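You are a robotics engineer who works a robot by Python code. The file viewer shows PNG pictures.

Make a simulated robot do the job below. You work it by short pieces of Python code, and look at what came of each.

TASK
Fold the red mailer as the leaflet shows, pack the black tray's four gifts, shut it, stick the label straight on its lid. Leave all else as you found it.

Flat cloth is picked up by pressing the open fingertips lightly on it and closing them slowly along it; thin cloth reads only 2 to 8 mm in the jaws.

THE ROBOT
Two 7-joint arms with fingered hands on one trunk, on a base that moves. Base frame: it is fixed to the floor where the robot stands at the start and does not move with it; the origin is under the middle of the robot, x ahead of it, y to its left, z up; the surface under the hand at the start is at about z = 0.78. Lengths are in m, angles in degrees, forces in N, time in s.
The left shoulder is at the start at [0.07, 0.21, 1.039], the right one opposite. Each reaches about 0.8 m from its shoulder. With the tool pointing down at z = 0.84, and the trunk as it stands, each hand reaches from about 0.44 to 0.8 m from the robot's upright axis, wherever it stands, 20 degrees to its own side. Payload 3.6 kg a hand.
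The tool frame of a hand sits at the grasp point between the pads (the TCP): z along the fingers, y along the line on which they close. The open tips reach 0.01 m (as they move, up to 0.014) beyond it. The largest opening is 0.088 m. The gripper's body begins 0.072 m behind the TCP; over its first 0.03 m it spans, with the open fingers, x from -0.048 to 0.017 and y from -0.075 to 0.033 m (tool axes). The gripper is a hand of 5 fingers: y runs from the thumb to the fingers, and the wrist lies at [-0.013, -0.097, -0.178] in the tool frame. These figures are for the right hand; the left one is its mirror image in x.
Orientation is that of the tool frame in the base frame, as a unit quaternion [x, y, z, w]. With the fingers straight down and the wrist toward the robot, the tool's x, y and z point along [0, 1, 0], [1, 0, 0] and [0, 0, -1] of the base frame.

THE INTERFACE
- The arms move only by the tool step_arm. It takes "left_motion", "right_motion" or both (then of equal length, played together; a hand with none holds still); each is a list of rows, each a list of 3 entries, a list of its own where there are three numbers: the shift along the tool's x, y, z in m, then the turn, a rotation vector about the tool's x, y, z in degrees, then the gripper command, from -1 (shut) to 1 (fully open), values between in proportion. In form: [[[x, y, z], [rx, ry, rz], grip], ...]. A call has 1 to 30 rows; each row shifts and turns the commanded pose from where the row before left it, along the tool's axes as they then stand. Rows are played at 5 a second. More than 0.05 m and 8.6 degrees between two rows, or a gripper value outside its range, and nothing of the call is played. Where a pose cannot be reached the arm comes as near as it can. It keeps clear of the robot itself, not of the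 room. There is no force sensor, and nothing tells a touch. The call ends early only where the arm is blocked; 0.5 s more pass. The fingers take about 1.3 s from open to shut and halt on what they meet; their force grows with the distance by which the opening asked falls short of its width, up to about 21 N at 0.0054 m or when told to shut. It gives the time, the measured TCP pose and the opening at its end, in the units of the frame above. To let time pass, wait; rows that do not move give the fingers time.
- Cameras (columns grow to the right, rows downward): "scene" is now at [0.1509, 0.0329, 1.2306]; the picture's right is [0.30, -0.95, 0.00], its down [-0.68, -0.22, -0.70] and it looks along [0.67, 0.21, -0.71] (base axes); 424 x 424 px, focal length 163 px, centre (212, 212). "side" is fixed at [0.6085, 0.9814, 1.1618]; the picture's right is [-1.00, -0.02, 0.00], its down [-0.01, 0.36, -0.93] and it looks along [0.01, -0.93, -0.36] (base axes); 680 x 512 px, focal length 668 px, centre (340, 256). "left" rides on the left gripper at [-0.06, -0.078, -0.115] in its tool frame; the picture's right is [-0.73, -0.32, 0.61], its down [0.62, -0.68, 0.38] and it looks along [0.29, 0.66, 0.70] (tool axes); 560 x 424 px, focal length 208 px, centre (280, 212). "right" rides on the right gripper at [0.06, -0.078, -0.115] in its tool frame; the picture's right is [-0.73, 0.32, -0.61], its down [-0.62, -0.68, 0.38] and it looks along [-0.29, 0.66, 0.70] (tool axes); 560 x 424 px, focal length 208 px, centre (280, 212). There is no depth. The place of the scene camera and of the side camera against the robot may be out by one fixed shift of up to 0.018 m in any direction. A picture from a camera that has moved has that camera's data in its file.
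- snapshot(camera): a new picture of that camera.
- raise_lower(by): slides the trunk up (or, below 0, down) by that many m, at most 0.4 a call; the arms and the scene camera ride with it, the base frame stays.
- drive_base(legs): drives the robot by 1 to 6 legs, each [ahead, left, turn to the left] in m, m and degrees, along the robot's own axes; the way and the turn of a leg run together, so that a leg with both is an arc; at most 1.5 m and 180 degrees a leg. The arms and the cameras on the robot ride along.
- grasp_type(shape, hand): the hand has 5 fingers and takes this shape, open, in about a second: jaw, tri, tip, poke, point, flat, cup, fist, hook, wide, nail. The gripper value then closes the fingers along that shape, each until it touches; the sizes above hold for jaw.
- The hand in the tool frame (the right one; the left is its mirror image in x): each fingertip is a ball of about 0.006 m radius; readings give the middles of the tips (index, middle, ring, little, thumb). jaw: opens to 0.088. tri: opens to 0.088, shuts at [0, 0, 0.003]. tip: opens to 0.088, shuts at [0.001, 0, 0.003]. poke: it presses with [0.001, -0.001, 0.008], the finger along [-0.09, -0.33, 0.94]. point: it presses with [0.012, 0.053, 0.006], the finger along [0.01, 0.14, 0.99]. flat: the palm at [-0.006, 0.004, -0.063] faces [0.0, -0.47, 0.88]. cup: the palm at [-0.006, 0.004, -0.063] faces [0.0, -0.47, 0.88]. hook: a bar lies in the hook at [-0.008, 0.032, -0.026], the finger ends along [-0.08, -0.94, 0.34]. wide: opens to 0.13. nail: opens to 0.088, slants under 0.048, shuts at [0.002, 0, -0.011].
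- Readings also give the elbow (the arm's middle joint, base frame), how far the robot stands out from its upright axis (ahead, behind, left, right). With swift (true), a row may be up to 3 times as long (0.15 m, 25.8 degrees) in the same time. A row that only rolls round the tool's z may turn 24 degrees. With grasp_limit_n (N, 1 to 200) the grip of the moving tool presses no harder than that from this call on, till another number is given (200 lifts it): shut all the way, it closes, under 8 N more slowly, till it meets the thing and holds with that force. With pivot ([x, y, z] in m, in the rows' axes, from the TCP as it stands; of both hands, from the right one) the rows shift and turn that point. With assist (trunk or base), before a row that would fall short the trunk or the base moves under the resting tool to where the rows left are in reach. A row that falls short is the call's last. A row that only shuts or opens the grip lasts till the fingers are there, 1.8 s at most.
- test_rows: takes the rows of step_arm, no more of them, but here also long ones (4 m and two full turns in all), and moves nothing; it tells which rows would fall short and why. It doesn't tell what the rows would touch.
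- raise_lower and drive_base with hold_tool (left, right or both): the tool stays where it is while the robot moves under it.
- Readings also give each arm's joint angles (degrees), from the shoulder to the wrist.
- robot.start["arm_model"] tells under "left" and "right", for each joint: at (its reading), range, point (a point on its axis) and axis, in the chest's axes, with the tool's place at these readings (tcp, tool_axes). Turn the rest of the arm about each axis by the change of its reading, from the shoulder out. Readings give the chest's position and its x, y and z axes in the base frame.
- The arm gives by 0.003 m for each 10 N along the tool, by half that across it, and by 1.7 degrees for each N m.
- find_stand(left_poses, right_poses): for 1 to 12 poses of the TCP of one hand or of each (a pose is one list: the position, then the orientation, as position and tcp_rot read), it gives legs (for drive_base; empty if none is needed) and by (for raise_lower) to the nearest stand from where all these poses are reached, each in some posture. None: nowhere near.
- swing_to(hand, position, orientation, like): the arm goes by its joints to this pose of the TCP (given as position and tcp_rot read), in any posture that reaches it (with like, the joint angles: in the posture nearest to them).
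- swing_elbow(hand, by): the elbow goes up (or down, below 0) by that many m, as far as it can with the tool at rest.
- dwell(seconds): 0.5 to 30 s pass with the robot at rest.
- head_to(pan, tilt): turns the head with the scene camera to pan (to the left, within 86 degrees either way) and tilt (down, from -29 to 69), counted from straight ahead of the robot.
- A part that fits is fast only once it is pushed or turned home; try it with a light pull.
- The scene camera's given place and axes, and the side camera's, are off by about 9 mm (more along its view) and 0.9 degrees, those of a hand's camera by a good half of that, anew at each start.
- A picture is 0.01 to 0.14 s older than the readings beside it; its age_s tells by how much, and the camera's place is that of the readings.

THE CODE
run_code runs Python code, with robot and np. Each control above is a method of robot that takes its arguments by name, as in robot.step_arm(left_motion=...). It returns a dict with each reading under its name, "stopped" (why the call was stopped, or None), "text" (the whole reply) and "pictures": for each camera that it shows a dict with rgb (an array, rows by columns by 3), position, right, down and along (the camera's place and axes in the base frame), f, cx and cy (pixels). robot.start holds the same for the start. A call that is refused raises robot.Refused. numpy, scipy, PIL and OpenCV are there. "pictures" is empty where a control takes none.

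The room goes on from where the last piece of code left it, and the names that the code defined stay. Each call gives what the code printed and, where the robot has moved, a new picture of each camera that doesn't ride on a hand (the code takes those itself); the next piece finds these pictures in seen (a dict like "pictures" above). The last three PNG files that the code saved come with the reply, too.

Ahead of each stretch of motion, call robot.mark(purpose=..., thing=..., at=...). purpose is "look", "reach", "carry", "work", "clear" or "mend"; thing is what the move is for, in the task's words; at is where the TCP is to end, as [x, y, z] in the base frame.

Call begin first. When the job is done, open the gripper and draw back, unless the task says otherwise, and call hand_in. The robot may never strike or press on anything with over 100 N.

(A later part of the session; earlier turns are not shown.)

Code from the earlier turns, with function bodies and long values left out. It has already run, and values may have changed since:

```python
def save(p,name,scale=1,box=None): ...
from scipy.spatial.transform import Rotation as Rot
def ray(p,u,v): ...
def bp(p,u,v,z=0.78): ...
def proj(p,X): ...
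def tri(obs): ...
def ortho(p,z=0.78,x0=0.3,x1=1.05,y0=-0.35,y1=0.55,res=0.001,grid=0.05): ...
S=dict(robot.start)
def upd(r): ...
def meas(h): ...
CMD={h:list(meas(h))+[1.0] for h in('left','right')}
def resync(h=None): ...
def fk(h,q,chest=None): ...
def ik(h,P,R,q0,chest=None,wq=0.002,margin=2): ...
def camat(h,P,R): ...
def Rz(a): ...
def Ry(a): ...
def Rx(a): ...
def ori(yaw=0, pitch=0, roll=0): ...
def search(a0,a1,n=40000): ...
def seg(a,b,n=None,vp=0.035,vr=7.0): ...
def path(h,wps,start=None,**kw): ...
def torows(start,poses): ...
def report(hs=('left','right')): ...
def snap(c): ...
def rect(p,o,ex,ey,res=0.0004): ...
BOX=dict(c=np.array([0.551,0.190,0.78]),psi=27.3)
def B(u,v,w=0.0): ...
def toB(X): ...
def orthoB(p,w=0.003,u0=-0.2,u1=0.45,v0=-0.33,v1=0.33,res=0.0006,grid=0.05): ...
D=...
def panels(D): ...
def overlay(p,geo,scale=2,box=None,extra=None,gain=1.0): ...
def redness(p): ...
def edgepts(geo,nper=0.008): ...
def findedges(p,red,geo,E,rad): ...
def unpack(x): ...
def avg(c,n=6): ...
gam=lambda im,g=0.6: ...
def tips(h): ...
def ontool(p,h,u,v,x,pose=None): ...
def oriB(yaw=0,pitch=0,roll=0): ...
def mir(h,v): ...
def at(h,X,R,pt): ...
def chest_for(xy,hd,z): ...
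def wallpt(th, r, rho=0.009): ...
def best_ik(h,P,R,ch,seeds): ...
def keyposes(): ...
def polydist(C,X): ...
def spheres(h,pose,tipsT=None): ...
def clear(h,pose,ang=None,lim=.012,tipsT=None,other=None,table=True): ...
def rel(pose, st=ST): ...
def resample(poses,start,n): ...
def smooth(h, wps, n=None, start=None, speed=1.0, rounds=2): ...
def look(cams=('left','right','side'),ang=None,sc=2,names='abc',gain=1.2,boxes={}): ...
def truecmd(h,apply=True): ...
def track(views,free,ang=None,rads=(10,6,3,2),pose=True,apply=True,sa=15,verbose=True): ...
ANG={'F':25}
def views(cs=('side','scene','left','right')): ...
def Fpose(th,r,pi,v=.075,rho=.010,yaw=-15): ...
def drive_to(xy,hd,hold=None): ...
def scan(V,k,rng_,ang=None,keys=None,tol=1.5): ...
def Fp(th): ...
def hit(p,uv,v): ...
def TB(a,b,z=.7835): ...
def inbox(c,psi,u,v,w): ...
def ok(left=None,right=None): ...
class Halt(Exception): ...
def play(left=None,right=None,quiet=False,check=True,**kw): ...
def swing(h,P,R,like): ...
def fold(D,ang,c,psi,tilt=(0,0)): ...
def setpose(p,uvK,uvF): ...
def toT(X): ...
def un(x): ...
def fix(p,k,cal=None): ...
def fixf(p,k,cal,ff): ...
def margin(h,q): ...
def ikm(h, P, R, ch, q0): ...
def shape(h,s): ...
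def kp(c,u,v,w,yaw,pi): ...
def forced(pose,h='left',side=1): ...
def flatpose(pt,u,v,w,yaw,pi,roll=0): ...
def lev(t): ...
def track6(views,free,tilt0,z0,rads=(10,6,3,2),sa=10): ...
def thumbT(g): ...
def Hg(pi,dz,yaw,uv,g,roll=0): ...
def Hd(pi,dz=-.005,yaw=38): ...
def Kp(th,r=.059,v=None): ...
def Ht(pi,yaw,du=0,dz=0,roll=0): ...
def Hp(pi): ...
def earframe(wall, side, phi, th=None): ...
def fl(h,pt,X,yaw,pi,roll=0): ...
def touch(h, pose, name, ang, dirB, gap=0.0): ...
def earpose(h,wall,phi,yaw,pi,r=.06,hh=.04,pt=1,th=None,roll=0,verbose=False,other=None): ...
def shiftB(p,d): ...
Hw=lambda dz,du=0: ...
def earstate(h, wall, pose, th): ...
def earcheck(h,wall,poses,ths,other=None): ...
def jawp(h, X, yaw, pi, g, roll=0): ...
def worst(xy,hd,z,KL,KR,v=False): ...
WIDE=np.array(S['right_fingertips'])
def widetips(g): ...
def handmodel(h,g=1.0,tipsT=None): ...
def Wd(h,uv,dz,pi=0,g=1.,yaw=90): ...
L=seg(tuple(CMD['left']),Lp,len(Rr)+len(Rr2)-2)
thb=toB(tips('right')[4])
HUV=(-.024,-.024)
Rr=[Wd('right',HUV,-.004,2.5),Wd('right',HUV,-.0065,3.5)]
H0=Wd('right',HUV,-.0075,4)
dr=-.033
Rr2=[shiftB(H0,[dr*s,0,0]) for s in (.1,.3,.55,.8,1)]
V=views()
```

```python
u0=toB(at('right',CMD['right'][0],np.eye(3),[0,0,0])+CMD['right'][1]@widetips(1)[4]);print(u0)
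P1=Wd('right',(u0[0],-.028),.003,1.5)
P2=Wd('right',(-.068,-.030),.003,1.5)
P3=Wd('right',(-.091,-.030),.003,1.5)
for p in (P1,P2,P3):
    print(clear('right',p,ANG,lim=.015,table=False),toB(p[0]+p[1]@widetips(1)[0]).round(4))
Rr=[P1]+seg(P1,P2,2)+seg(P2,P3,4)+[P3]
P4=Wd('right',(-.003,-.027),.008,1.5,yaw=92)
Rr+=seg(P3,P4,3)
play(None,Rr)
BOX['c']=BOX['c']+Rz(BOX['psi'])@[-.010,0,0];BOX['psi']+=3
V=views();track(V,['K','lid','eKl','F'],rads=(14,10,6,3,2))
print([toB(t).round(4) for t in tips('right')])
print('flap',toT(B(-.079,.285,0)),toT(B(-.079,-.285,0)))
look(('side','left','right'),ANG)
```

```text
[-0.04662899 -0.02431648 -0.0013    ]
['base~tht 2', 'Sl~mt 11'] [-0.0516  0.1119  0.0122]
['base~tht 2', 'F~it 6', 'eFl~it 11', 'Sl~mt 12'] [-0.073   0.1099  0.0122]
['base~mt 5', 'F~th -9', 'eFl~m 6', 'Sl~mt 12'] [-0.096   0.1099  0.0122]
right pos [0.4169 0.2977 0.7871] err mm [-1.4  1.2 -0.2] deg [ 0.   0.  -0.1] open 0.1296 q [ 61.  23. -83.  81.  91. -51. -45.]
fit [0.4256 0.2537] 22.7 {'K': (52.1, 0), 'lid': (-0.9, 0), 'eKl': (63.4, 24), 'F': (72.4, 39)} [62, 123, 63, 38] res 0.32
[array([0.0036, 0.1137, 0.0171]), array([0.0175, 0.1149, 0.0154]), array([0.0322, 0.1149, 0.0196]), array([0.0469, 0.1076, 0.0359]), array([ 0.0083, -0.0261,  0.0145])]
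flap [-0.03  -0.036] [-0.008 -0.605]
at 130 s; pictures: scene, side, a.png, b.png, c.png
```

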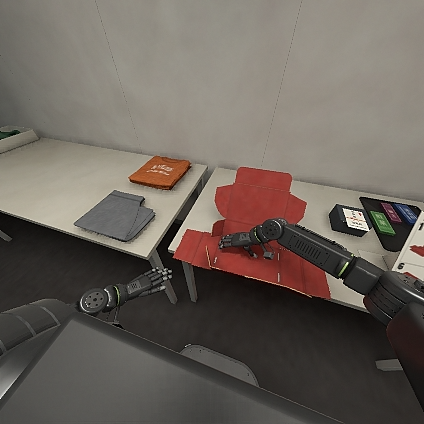

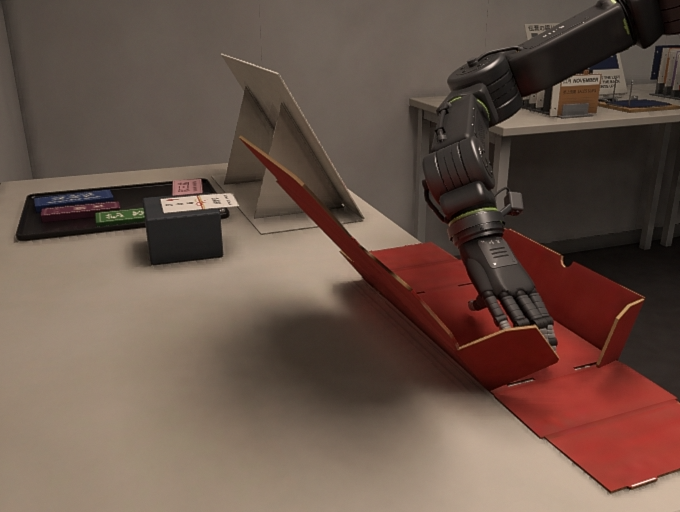

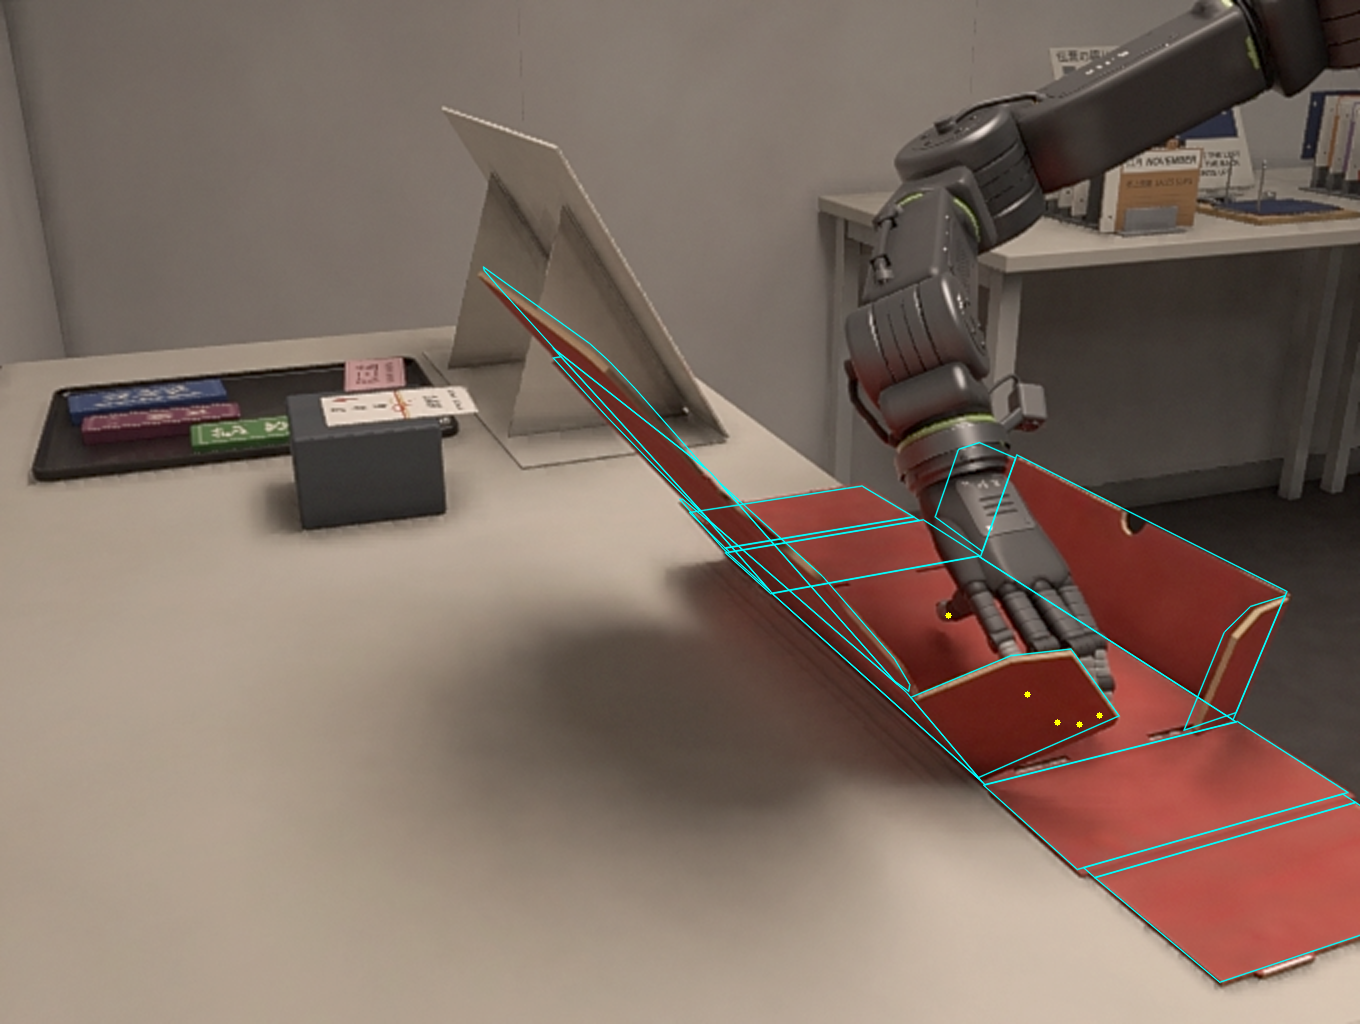

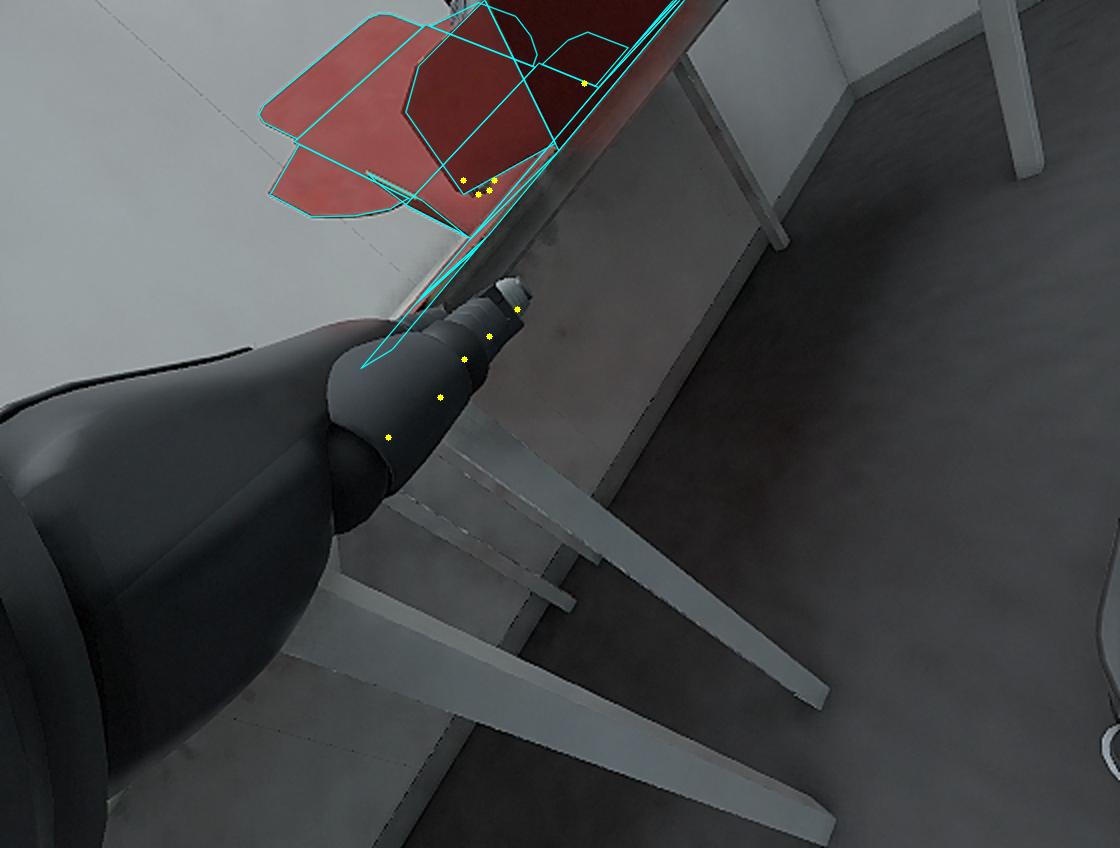

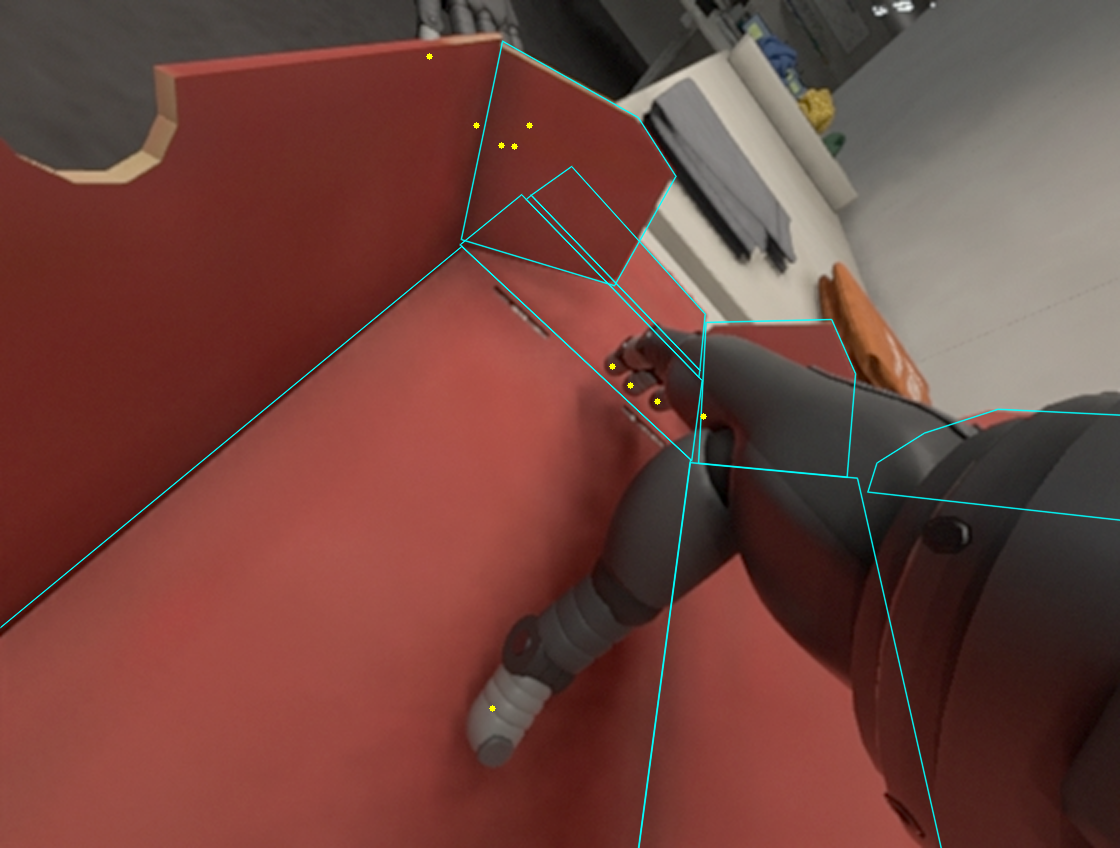

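```python
p=fix(snap('scene'),'scene')
for uv in [(336,494),(412,332),(432,335),(240,508)]: print(uv,toB(bp(p,uv[0]/2,uv[1]/2,.7805)).round(3),toB(bp(p,uv[0]/2,uv[1]/2,.76)).round(3))
def edge_u(v): # u of the table's front edge at this v
    a0=toT(B(0,v,0))[0];a1=toT(B(1,v,0))[0];return -a0/(a1-a0)
print([round(edge_u(v),4) for v in (-.27,0,.19,.26)])
ANG.update(eFl=65,F=71.5,K=52,lid=-1,Sl=0,Rl=0,Il=0)
def flap(side,S_,be,d):  # point on the inner wall's inner face at d from its crease, its outer normal (box frame)
    s=np.radians(S_);r=s+np.radians(be)/2;i=s+np.radians(be)
    v=D['a']+D['hs']*np.cos(s)+D['ws']*np.cos(r)+d*np.cos(i);w=D['hs']*np.sin(s)+D['ws']*np.sin(r)+d*np.sin(i)
    return np.array([0,side*v,w]),np.array([0,side*np.sin(i),-np.cos(i)])
def flappose(h,S_,be,d,u,yaw,pi,panel='I',verbose=False,other=None,q=None):
    side=1 if h=='left' else -1;k=h[0];ang=dict(ANG,**{'S'+k:S_,'R'+k:be/2,'I'+k:be/2})
    if panel=='I': X,n=flap(side,S_,be,d)
    else: s=np.radians(S_);X=np.array([0,side*(D['a']+d*np.cos(s)),d*np.sin(s)]);n=np.array([0,side*np.sin(s),-np.cos(s)])
    p=fl(h,1,X+n*.009+[u,0,0],-side*yaw,pi);p,nm,s,c=touch(h,p,panel+k,ang,-n)
    if verbose:
        q_,e=ikm(h,p[0],p[1],None,np.array(S[h+'_joint angles'],float))
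        print(S_,be,'by',nm,'shift %.0f'%(s*1000),toB(c).round(3),[x for x in clear(h,p,ang,lim=.008,other=other) if not x.startswith(panel+k)],q_.round(),round(e,1))
    return p
HA=Wd('right',(-.024,.023),-.004,-1,yaw=79)
print(clear('right',HA,ANG,lim=.012,table=False),[toB(HA[0]+HA[1]@t).round(3) for t in widetips(1)])
ue=edge_u(.26)
sch=[(0,.045,ue-.016,35,19),(9,.046,ue-.016,35,19),(18,.048,ue-.016,36,19),(28,.052,ue-.013,41,19),(40,.056,-.055,48,18),(53,.059,-.047,56,17),(66,.06,-.040,63,16),(79,.06,-.034,70,14),(92,.06,-.029,76,12),(104,.06,-.025,81,10),(115,.06,-.022,85,8),(124,.06,-.02,87,6)]
LA=[flappose('left',0,be,d,u,yaw,pi,verbose=True,other=HA) for be,d,u,yaw,pi in sch]
for be in (110,120,130): print(be,clear('right',HA,dict(ANG,Rl=be/2,Il=be/2),lim=.012,table=False))
```

```text
(336, 494) [-0.034  0.325 -0.003] [-0.023  0.335 -0.023]
(412, 332) [ 0.65   0.367 -0.003] [ 0.685  0.378 -0.023]
(432, 335) [ 0.65   0.294 -0.003] [ 0.685  0.302 -0.023]
(240, 508) [-0.116  0.496 -0.003] [-0.108  0.511 -0.023]
[np.float64(-0.0711), np.float64(-0.0601), np.float64(-0.0531), np.float64(-0.05)]
['base~tht -5', 'eFl~i 6', 'eKl~l 9', 'Sl~it -7'] [array([-0.002,  0.161, -0.001]), array([ 0.012,  0.159, -0.001]), array([ 0.025,  0.155, -0.001]), array([0.037, 0.145, 0.014]), array([-0.024,  0.023,  0.002])]
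0 0 by m shift -18 [-0.08   0.264 -0.009] [] [-37.  36.   6. 113.  77. -29. -54.] 0.0
0 9 by m shift -16 [-0.08   0.268  0.001] [] [-38.  37.   8. 115.  77. -30. -53.] 0.0
0 18 by m shift -14 [-0.08   0.272  0.012] ['table~rt 6'] [-39.  40.   9. 116.  79. -30. -52.] 0.0
0 28 by m shift -12 [-0.081  0.28   0.03 ] ['table~rt 6'] [-39.  47.   8. 115.  90. -30. -58.] 0.0
0 40 by i shift -13 [-0.08   0.266  0.04 ] [] [-35.  52.   8. 112.  98. -36. -64.] 0.0
0 53 by i shift -8 [-0.071  0.262  0.058] [] [-28.  56.   6. 110. 102. -45. -67.] 0.0
0 66 by it shift -2 [-0.063  0.246  0.068] [] [-19.  57.   2. 108. 102. -53. -67.] 0.0
0 79 by mt shift -0 [-0.034  0.228  0.062] [] [ -7.  61.  -8. 105. 105. -56. -69.] 0.0
0 92 by mt shift -0 [-0.029  0.214  0.066] [] [  8.  66. -24. 102. 109. -57. -71.] 0.0
0 104 by mt shift -0 [-0.025  0.2    0.067] [] [ 23.  67. -41. 100. 112. -57. -73.] 0.0
0 115 by mt shift -0 [-0.022  0.188  0.065] ['OTHER mt~i 32'] [ 36.  67. -55.  98. 113. -58. -74.] 0.0
0 124 by mt shift -0 [-0.02   0.179  0.062] ['OTHER mt~i 23'] [ 43.  65. -62.  98. 112. -58. -73.] 0.0
110 ['base~tht -5', 'eFl~i 6', 'eKl~l 9', 'Sl~it -7']
120 ['base~tht -5', 'eFl~i 6', 'eKl~l 9', 'Sl~it -7']
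130 ['base~tht -5', 'eFl~i 6', 'eKl~l 9', 'Sl~it -7', 'Il~m 7']
at 130 s; pictures: none, as the robot has not moved
```

```python
sch=[(0,.040,ue-.016,35,19),(9,.040,ue-.016,35,19),(18,.041,ue-.016,36,19),(28,.044,ue-.013,41,19),(40,.050,-.053,49,18),(53,.056,-.044,58,17),(66,.06,-.037,66,16),(79,.06,-.032,72,14),(92,.06,-.028,77,12),(104,.06,-.025,81,10),(115,.06,-.022,85,8),(125,.06,-.02,87,6)]
LA=[flappose('left',0,be,d,u,yaw,pi) for be,d,u,yaw,pi in sch]
W0=shiftB(LA[0],[0,0,-.005])
HA=Wd('right',(-.024,.023),-.0055,0,yaw=79)
Rr=[Wd('right',(-.012,-.010),.009,1,yaw=84),Wd('right',(-.022,.005),.009,1,yaw=80),Wd('right',(-.024,.023),.006,.5,yaw=79),Wd('right',(-.024,.023),-.001,0,yaw=79),HA]
for p in Rr: print(clear('right',p,ANG,lim=.008,table=False))
L=seg(tuple(CMD['left']),shiftB(W0,[-.02,0,0]),3)+[shiftB(W0,[-.007,0,0]),W0]
for p in L: print(clear('left',p,ANG,lim=.01))
robot.mark(purpose='reach',thing='left side flap of the red mailer',at=W0[0].tolist())
play(L,Rr)
print([toB(t).round(4) for t in tips('right')],[toB(t).round(4) for t in tips('left')])
V=views();track(V,['K','lid','eKl','F'])
look(('side','left','right'),ANG)
```

```text
[]
[]
['base~tht 5', 'eFl~it 8', 'eKl~lt 3', 'Sl~mt 6']
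['base~tht -2', 'eFl~i 6', 'eKl~lt 7', 'Sl~mt -2']
['base~tht -6', 'eFl~i 6', 'Sl~mt -7']
[]
[]
[]
['Il~m 8']
['Il~m 3']
left pos [0.1896 0.466  0.7056] err mm [-0.3 -0.4 -1.1] deg [ 0.2 -0.1 -0. ] open 0.0806 q [-37.  41.   1. 113.  78. -23. -52.]
right pos [0.3796 0.335  0.7766] err mm [-0.9  1.   4.6] deg [0.4 0.2 0. ] open 0.1298 q [ 61.  18. -89.  85.  74. -44. -17.]
[array([-0.0028,  0.1625,  0.0053]), array([0.0111, 0.162 , 0.0056]), array([0.0255, 0.1582, 0.0078]), array([0.0386, 0.1485, 0.0242]), array([-0.0252,  0.0243,  0.0053])] [array([-0.0845,  0.2382, -0.0322]), array([-0.0665,  0.2488, -0.0331]), array([-0.0632,  0.269 , -0.0358]), array([-0.0678,  0.2966, -0.0276]), array([-0.1292,  0.2407, -0.0244])]
fit [0.4256 0.2537] 22.7 {'K': (51.4, 0), 'lid': (-0.6, 0), 'eKl': (61.1, 21), 'F': (72.3, 19)} [61, 125, 37, 23] res 0.35
at 132 s; pictures: scene, side, a.png, b.png, c.png
```

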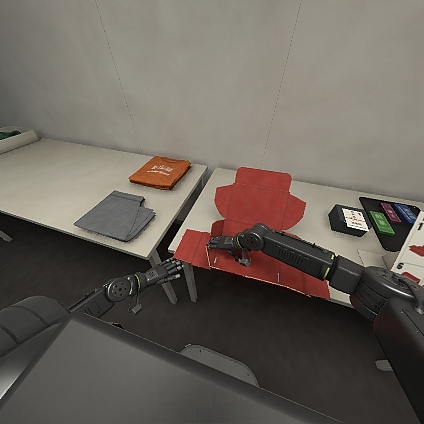

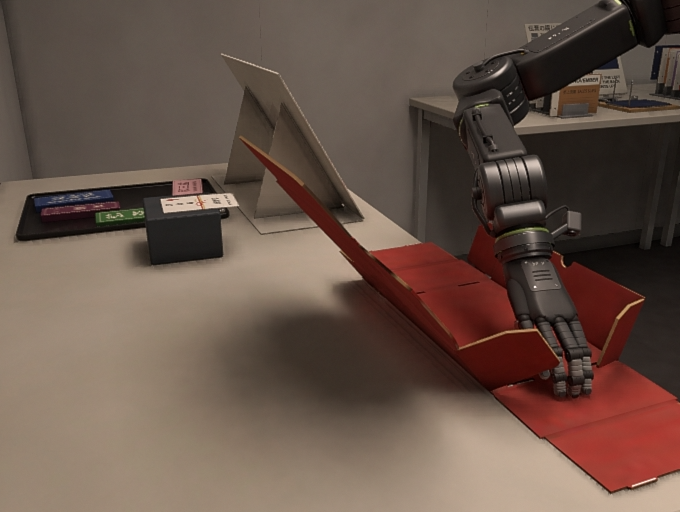

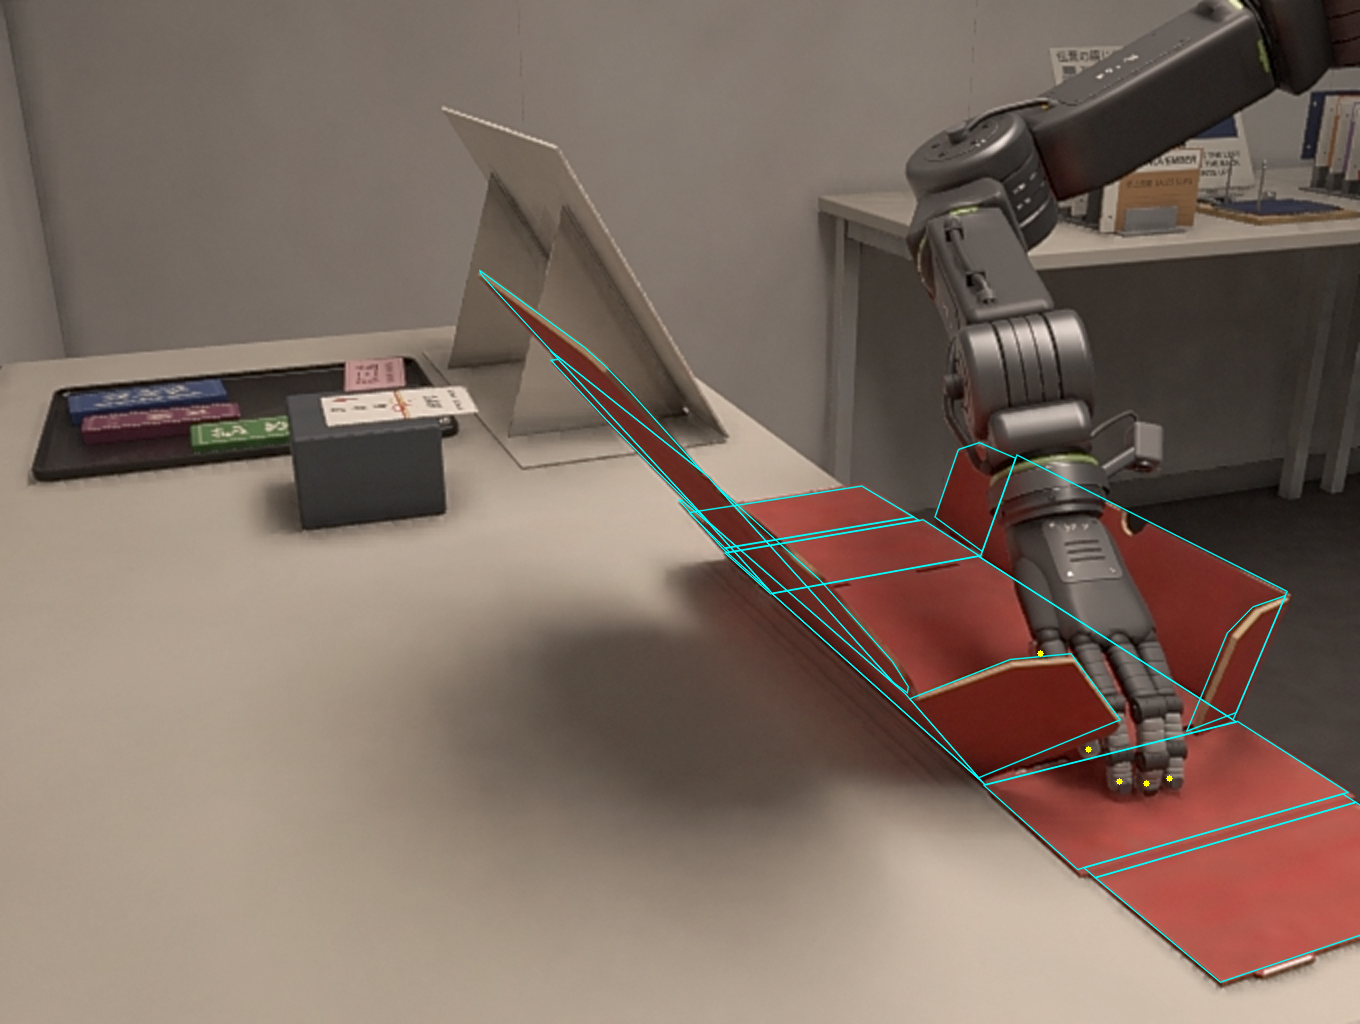

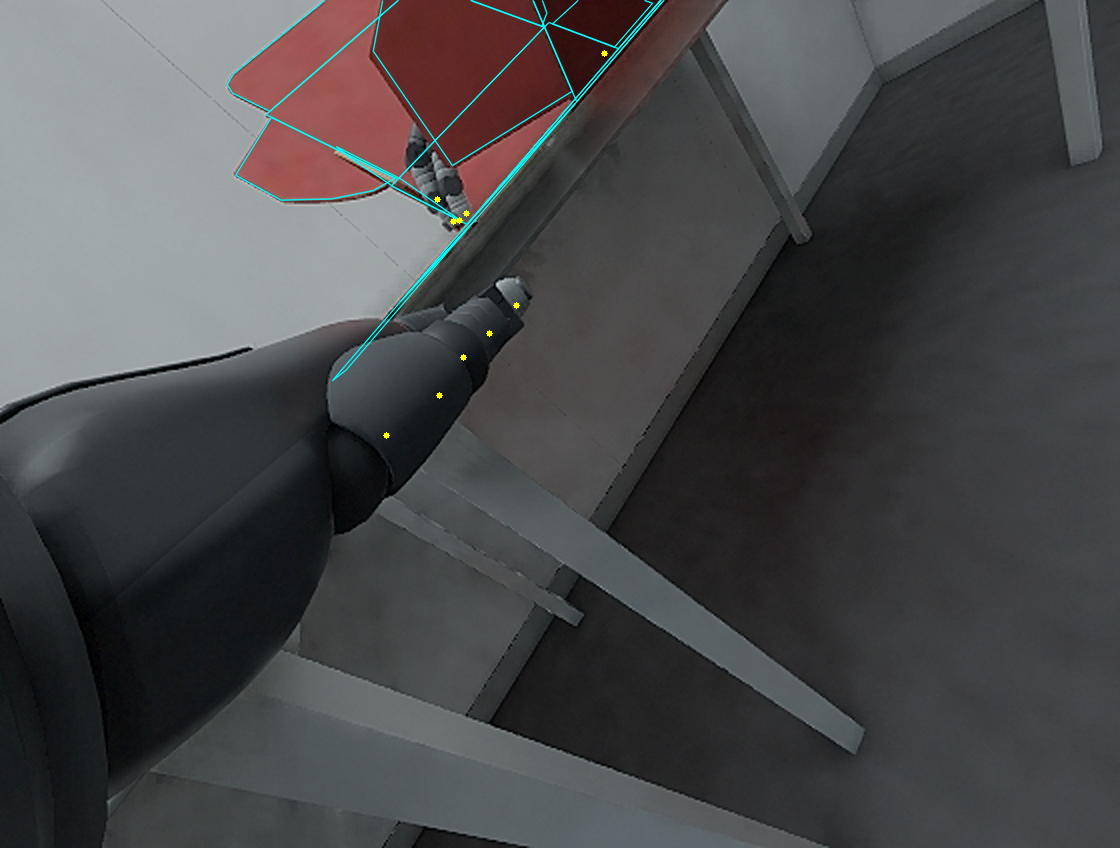

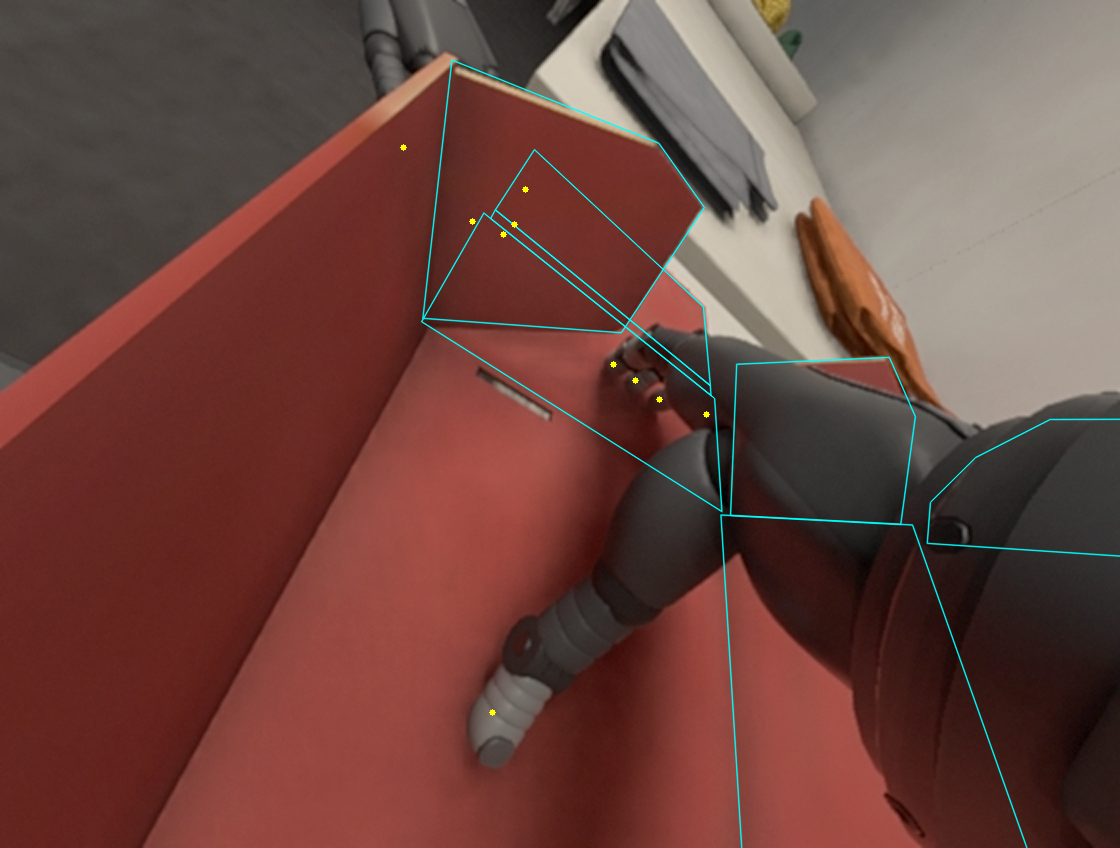

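```python
robot.mark(purpose='work',thing='left inner wall of the red mailer',at=LA[-1][0].tolist())
def dens(ps,start,vr=8,vp=.045):
    out=[];cur=tuple(start)
    for p in ps:
        n=int(max(1,np.ceil(np.linalg.norm(p[0]-cur[0])/vp),np.ceil(np.degrees(Rot.from_matrix(cur[1].T@p[1]).magnitude())/vr)))
        out+=seg(cur,p,n);cur=p
    return out
play(dens(LA[1:6],CMD['left']),[HA])
ANG.update(Rl=26,Il=26)
V=views();track(V,['Sl','Rl','Il'],rads=(14,10,6,3,2))
look(('side','left','right'),ANG)
```

```text
left pos [0.2153 0.5117 0.7795] err mm [-0.8  0.2 -0.5] deg [ 0.4 -0.   0.1] open 0.0806 q [-26.  56.   5. 108. 103. -46. -69.]
right pos [0.3796 0.3359 0.7781] err mm [-0.9  1.9  6.1] deg [ 1.   0.1 -0.3] open 0.1298 q [ 61.  18. -89.  85.  74. -43. -17.]
fit [0.4247 0.2548] 21.7 {'Sl': (2.1, 0), 'Rl': (27.0, 0), 'Il': (17.3, 45)} [48, 125, 79, 29] res 0.41
at 134 s; pictures: scene, side, a.png, b.png, c.png
```

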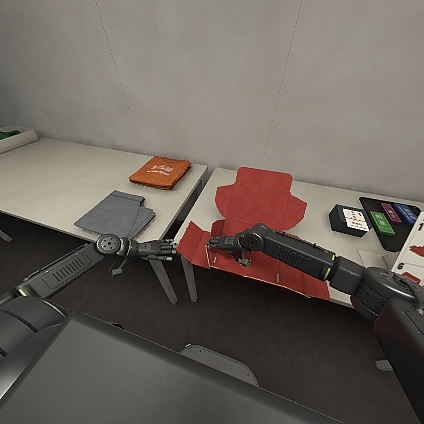

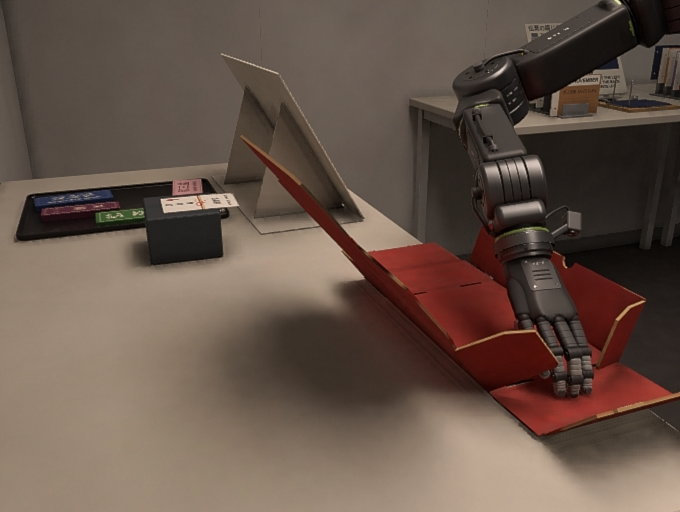

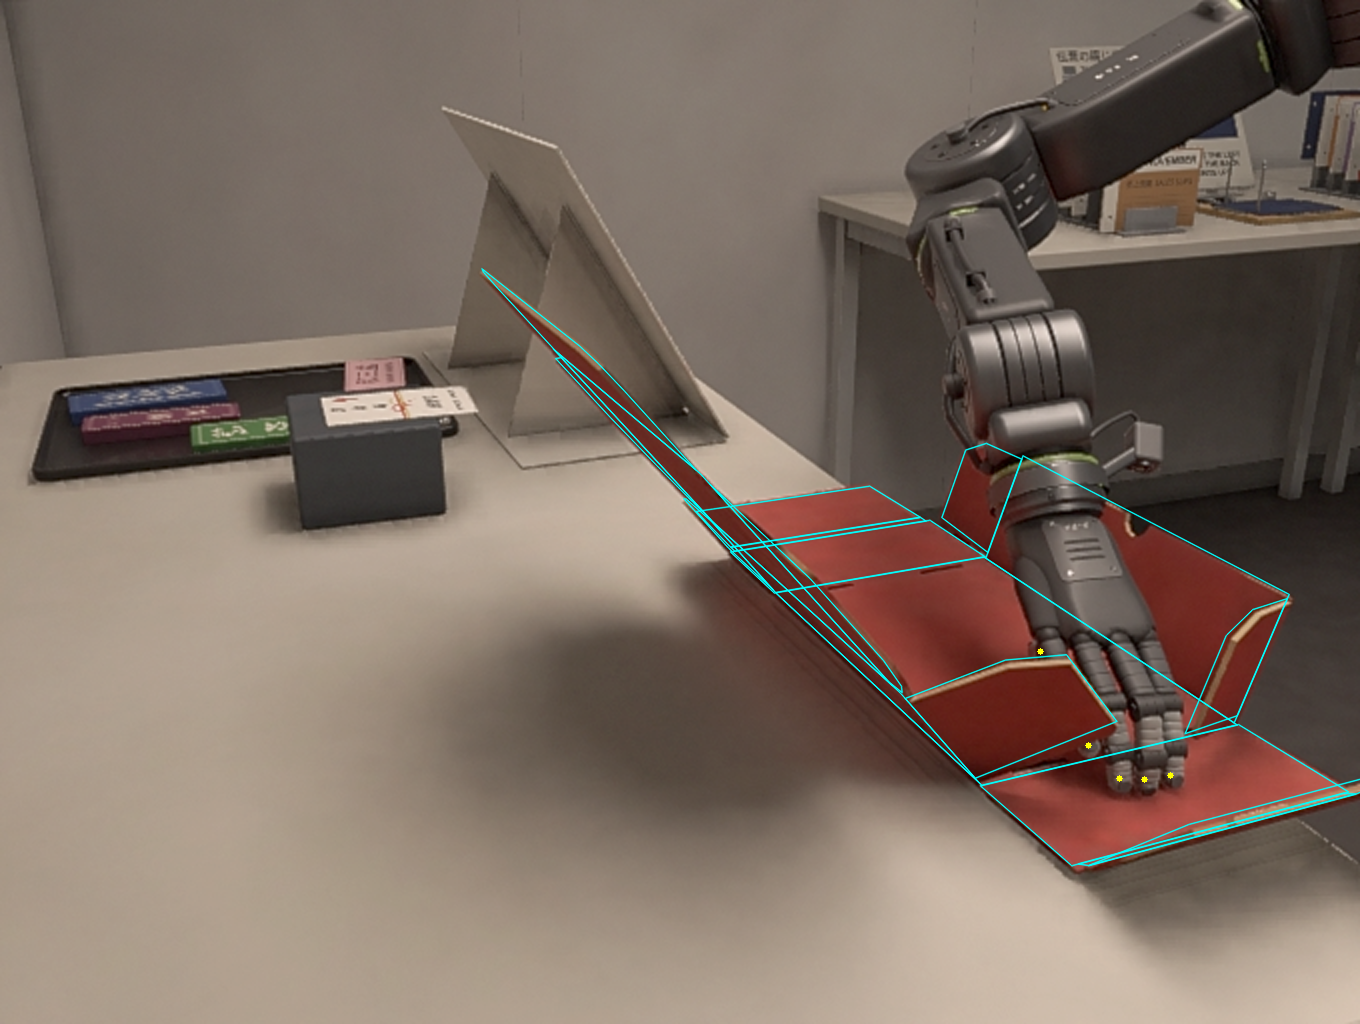

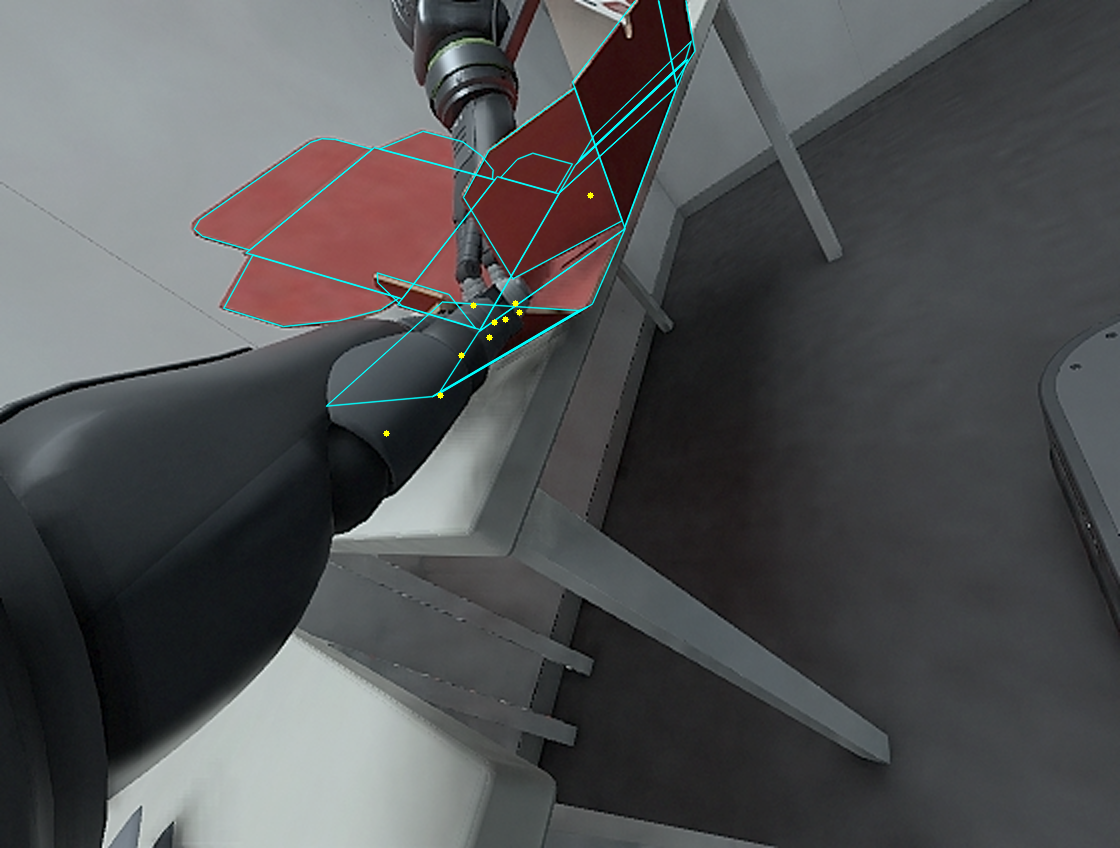

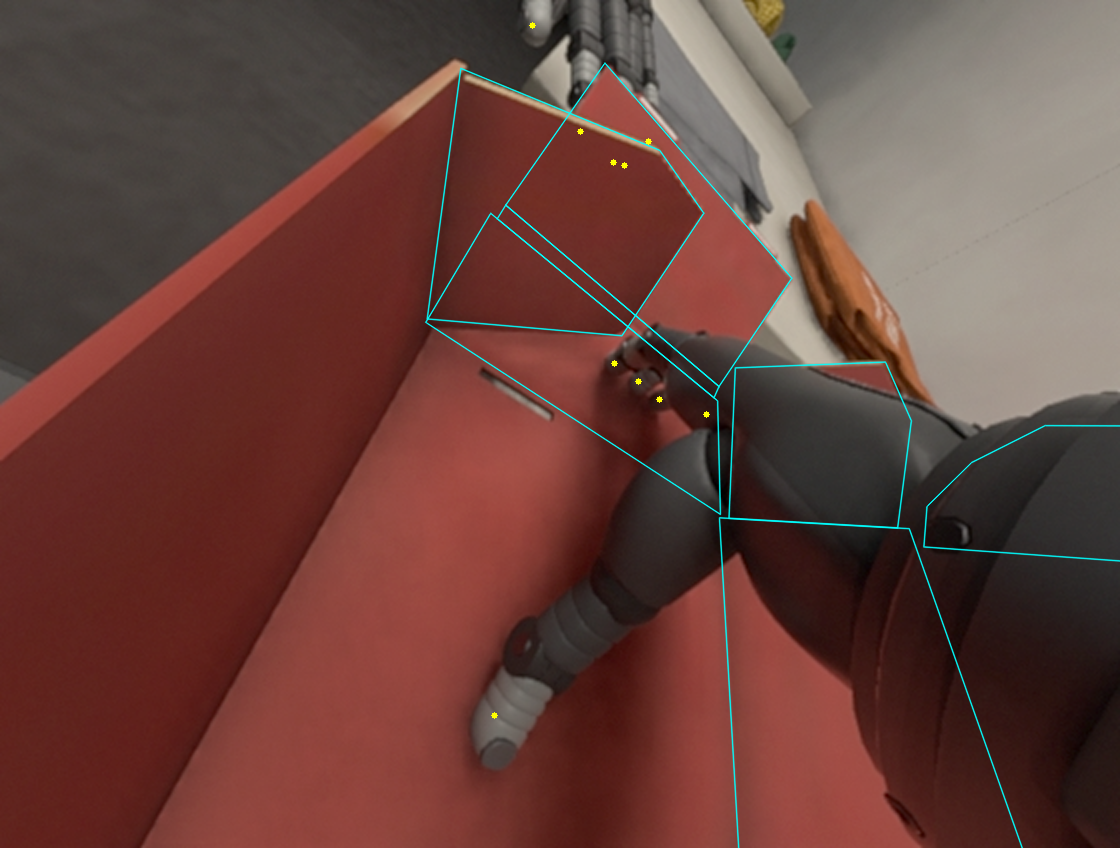

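```python
sch2=[(62,.058,-.039,64,16),(75,.06,-.033,70,15),(88,.06,-.028,76,13),(100,.06,-.025,81,11),(112,.06,-.022,85,9),(122,.06,-.02,87,7),(128,.06,-.02,88,6)]
LA2=[flappose('left',2,be,d,u,yaw,pi) for be,d,u,yaw,pi in sch2]
print(clear('right',(*meas('right'),1.),dict(ANG,Rl=64,Il=64),lim=.012,table=False,other=LA2[-1]))
play(dens(LA2,CMD['left']),[HA])
ANG.update(Rl=64,Il=62)
V=views();track(V,['Sl','Rl','Il'],rads=(14,10,6,3,2))
look(('side','left','right'),ANG)
```

```text
['base~tht -1', 'eFl~i 5', 'eKl~lt 9', 'Sl~mt -1', 'Il~m 4', 'OTHER i~mt 13']
left pos [0.2988 0.4853 0.8187] err mm [-0.8  1.4 -0.8] deg [-0.1 -0.2  0.2] open 0.0 q [ 26.  56. -34.  96.  99. -72. -70.]
right pos [0.3795 0.3361 0.7777] err mm [-1.   2.1  5.7] deg [ 1.   0.1 -0.2] open 0.1297 q [ 61.  18. -89.  85.  74. -43. -17.]
fit [0.4266 0.2526] 22.7 {'Sl': (-1.9, 0), 'Rl': (73.1, 0), 'Il': (50.0, 38)} [59, 107, 74, 16] res 0.57
at 136 s; pictures: scene, side, a.png, b.png, c.png
```

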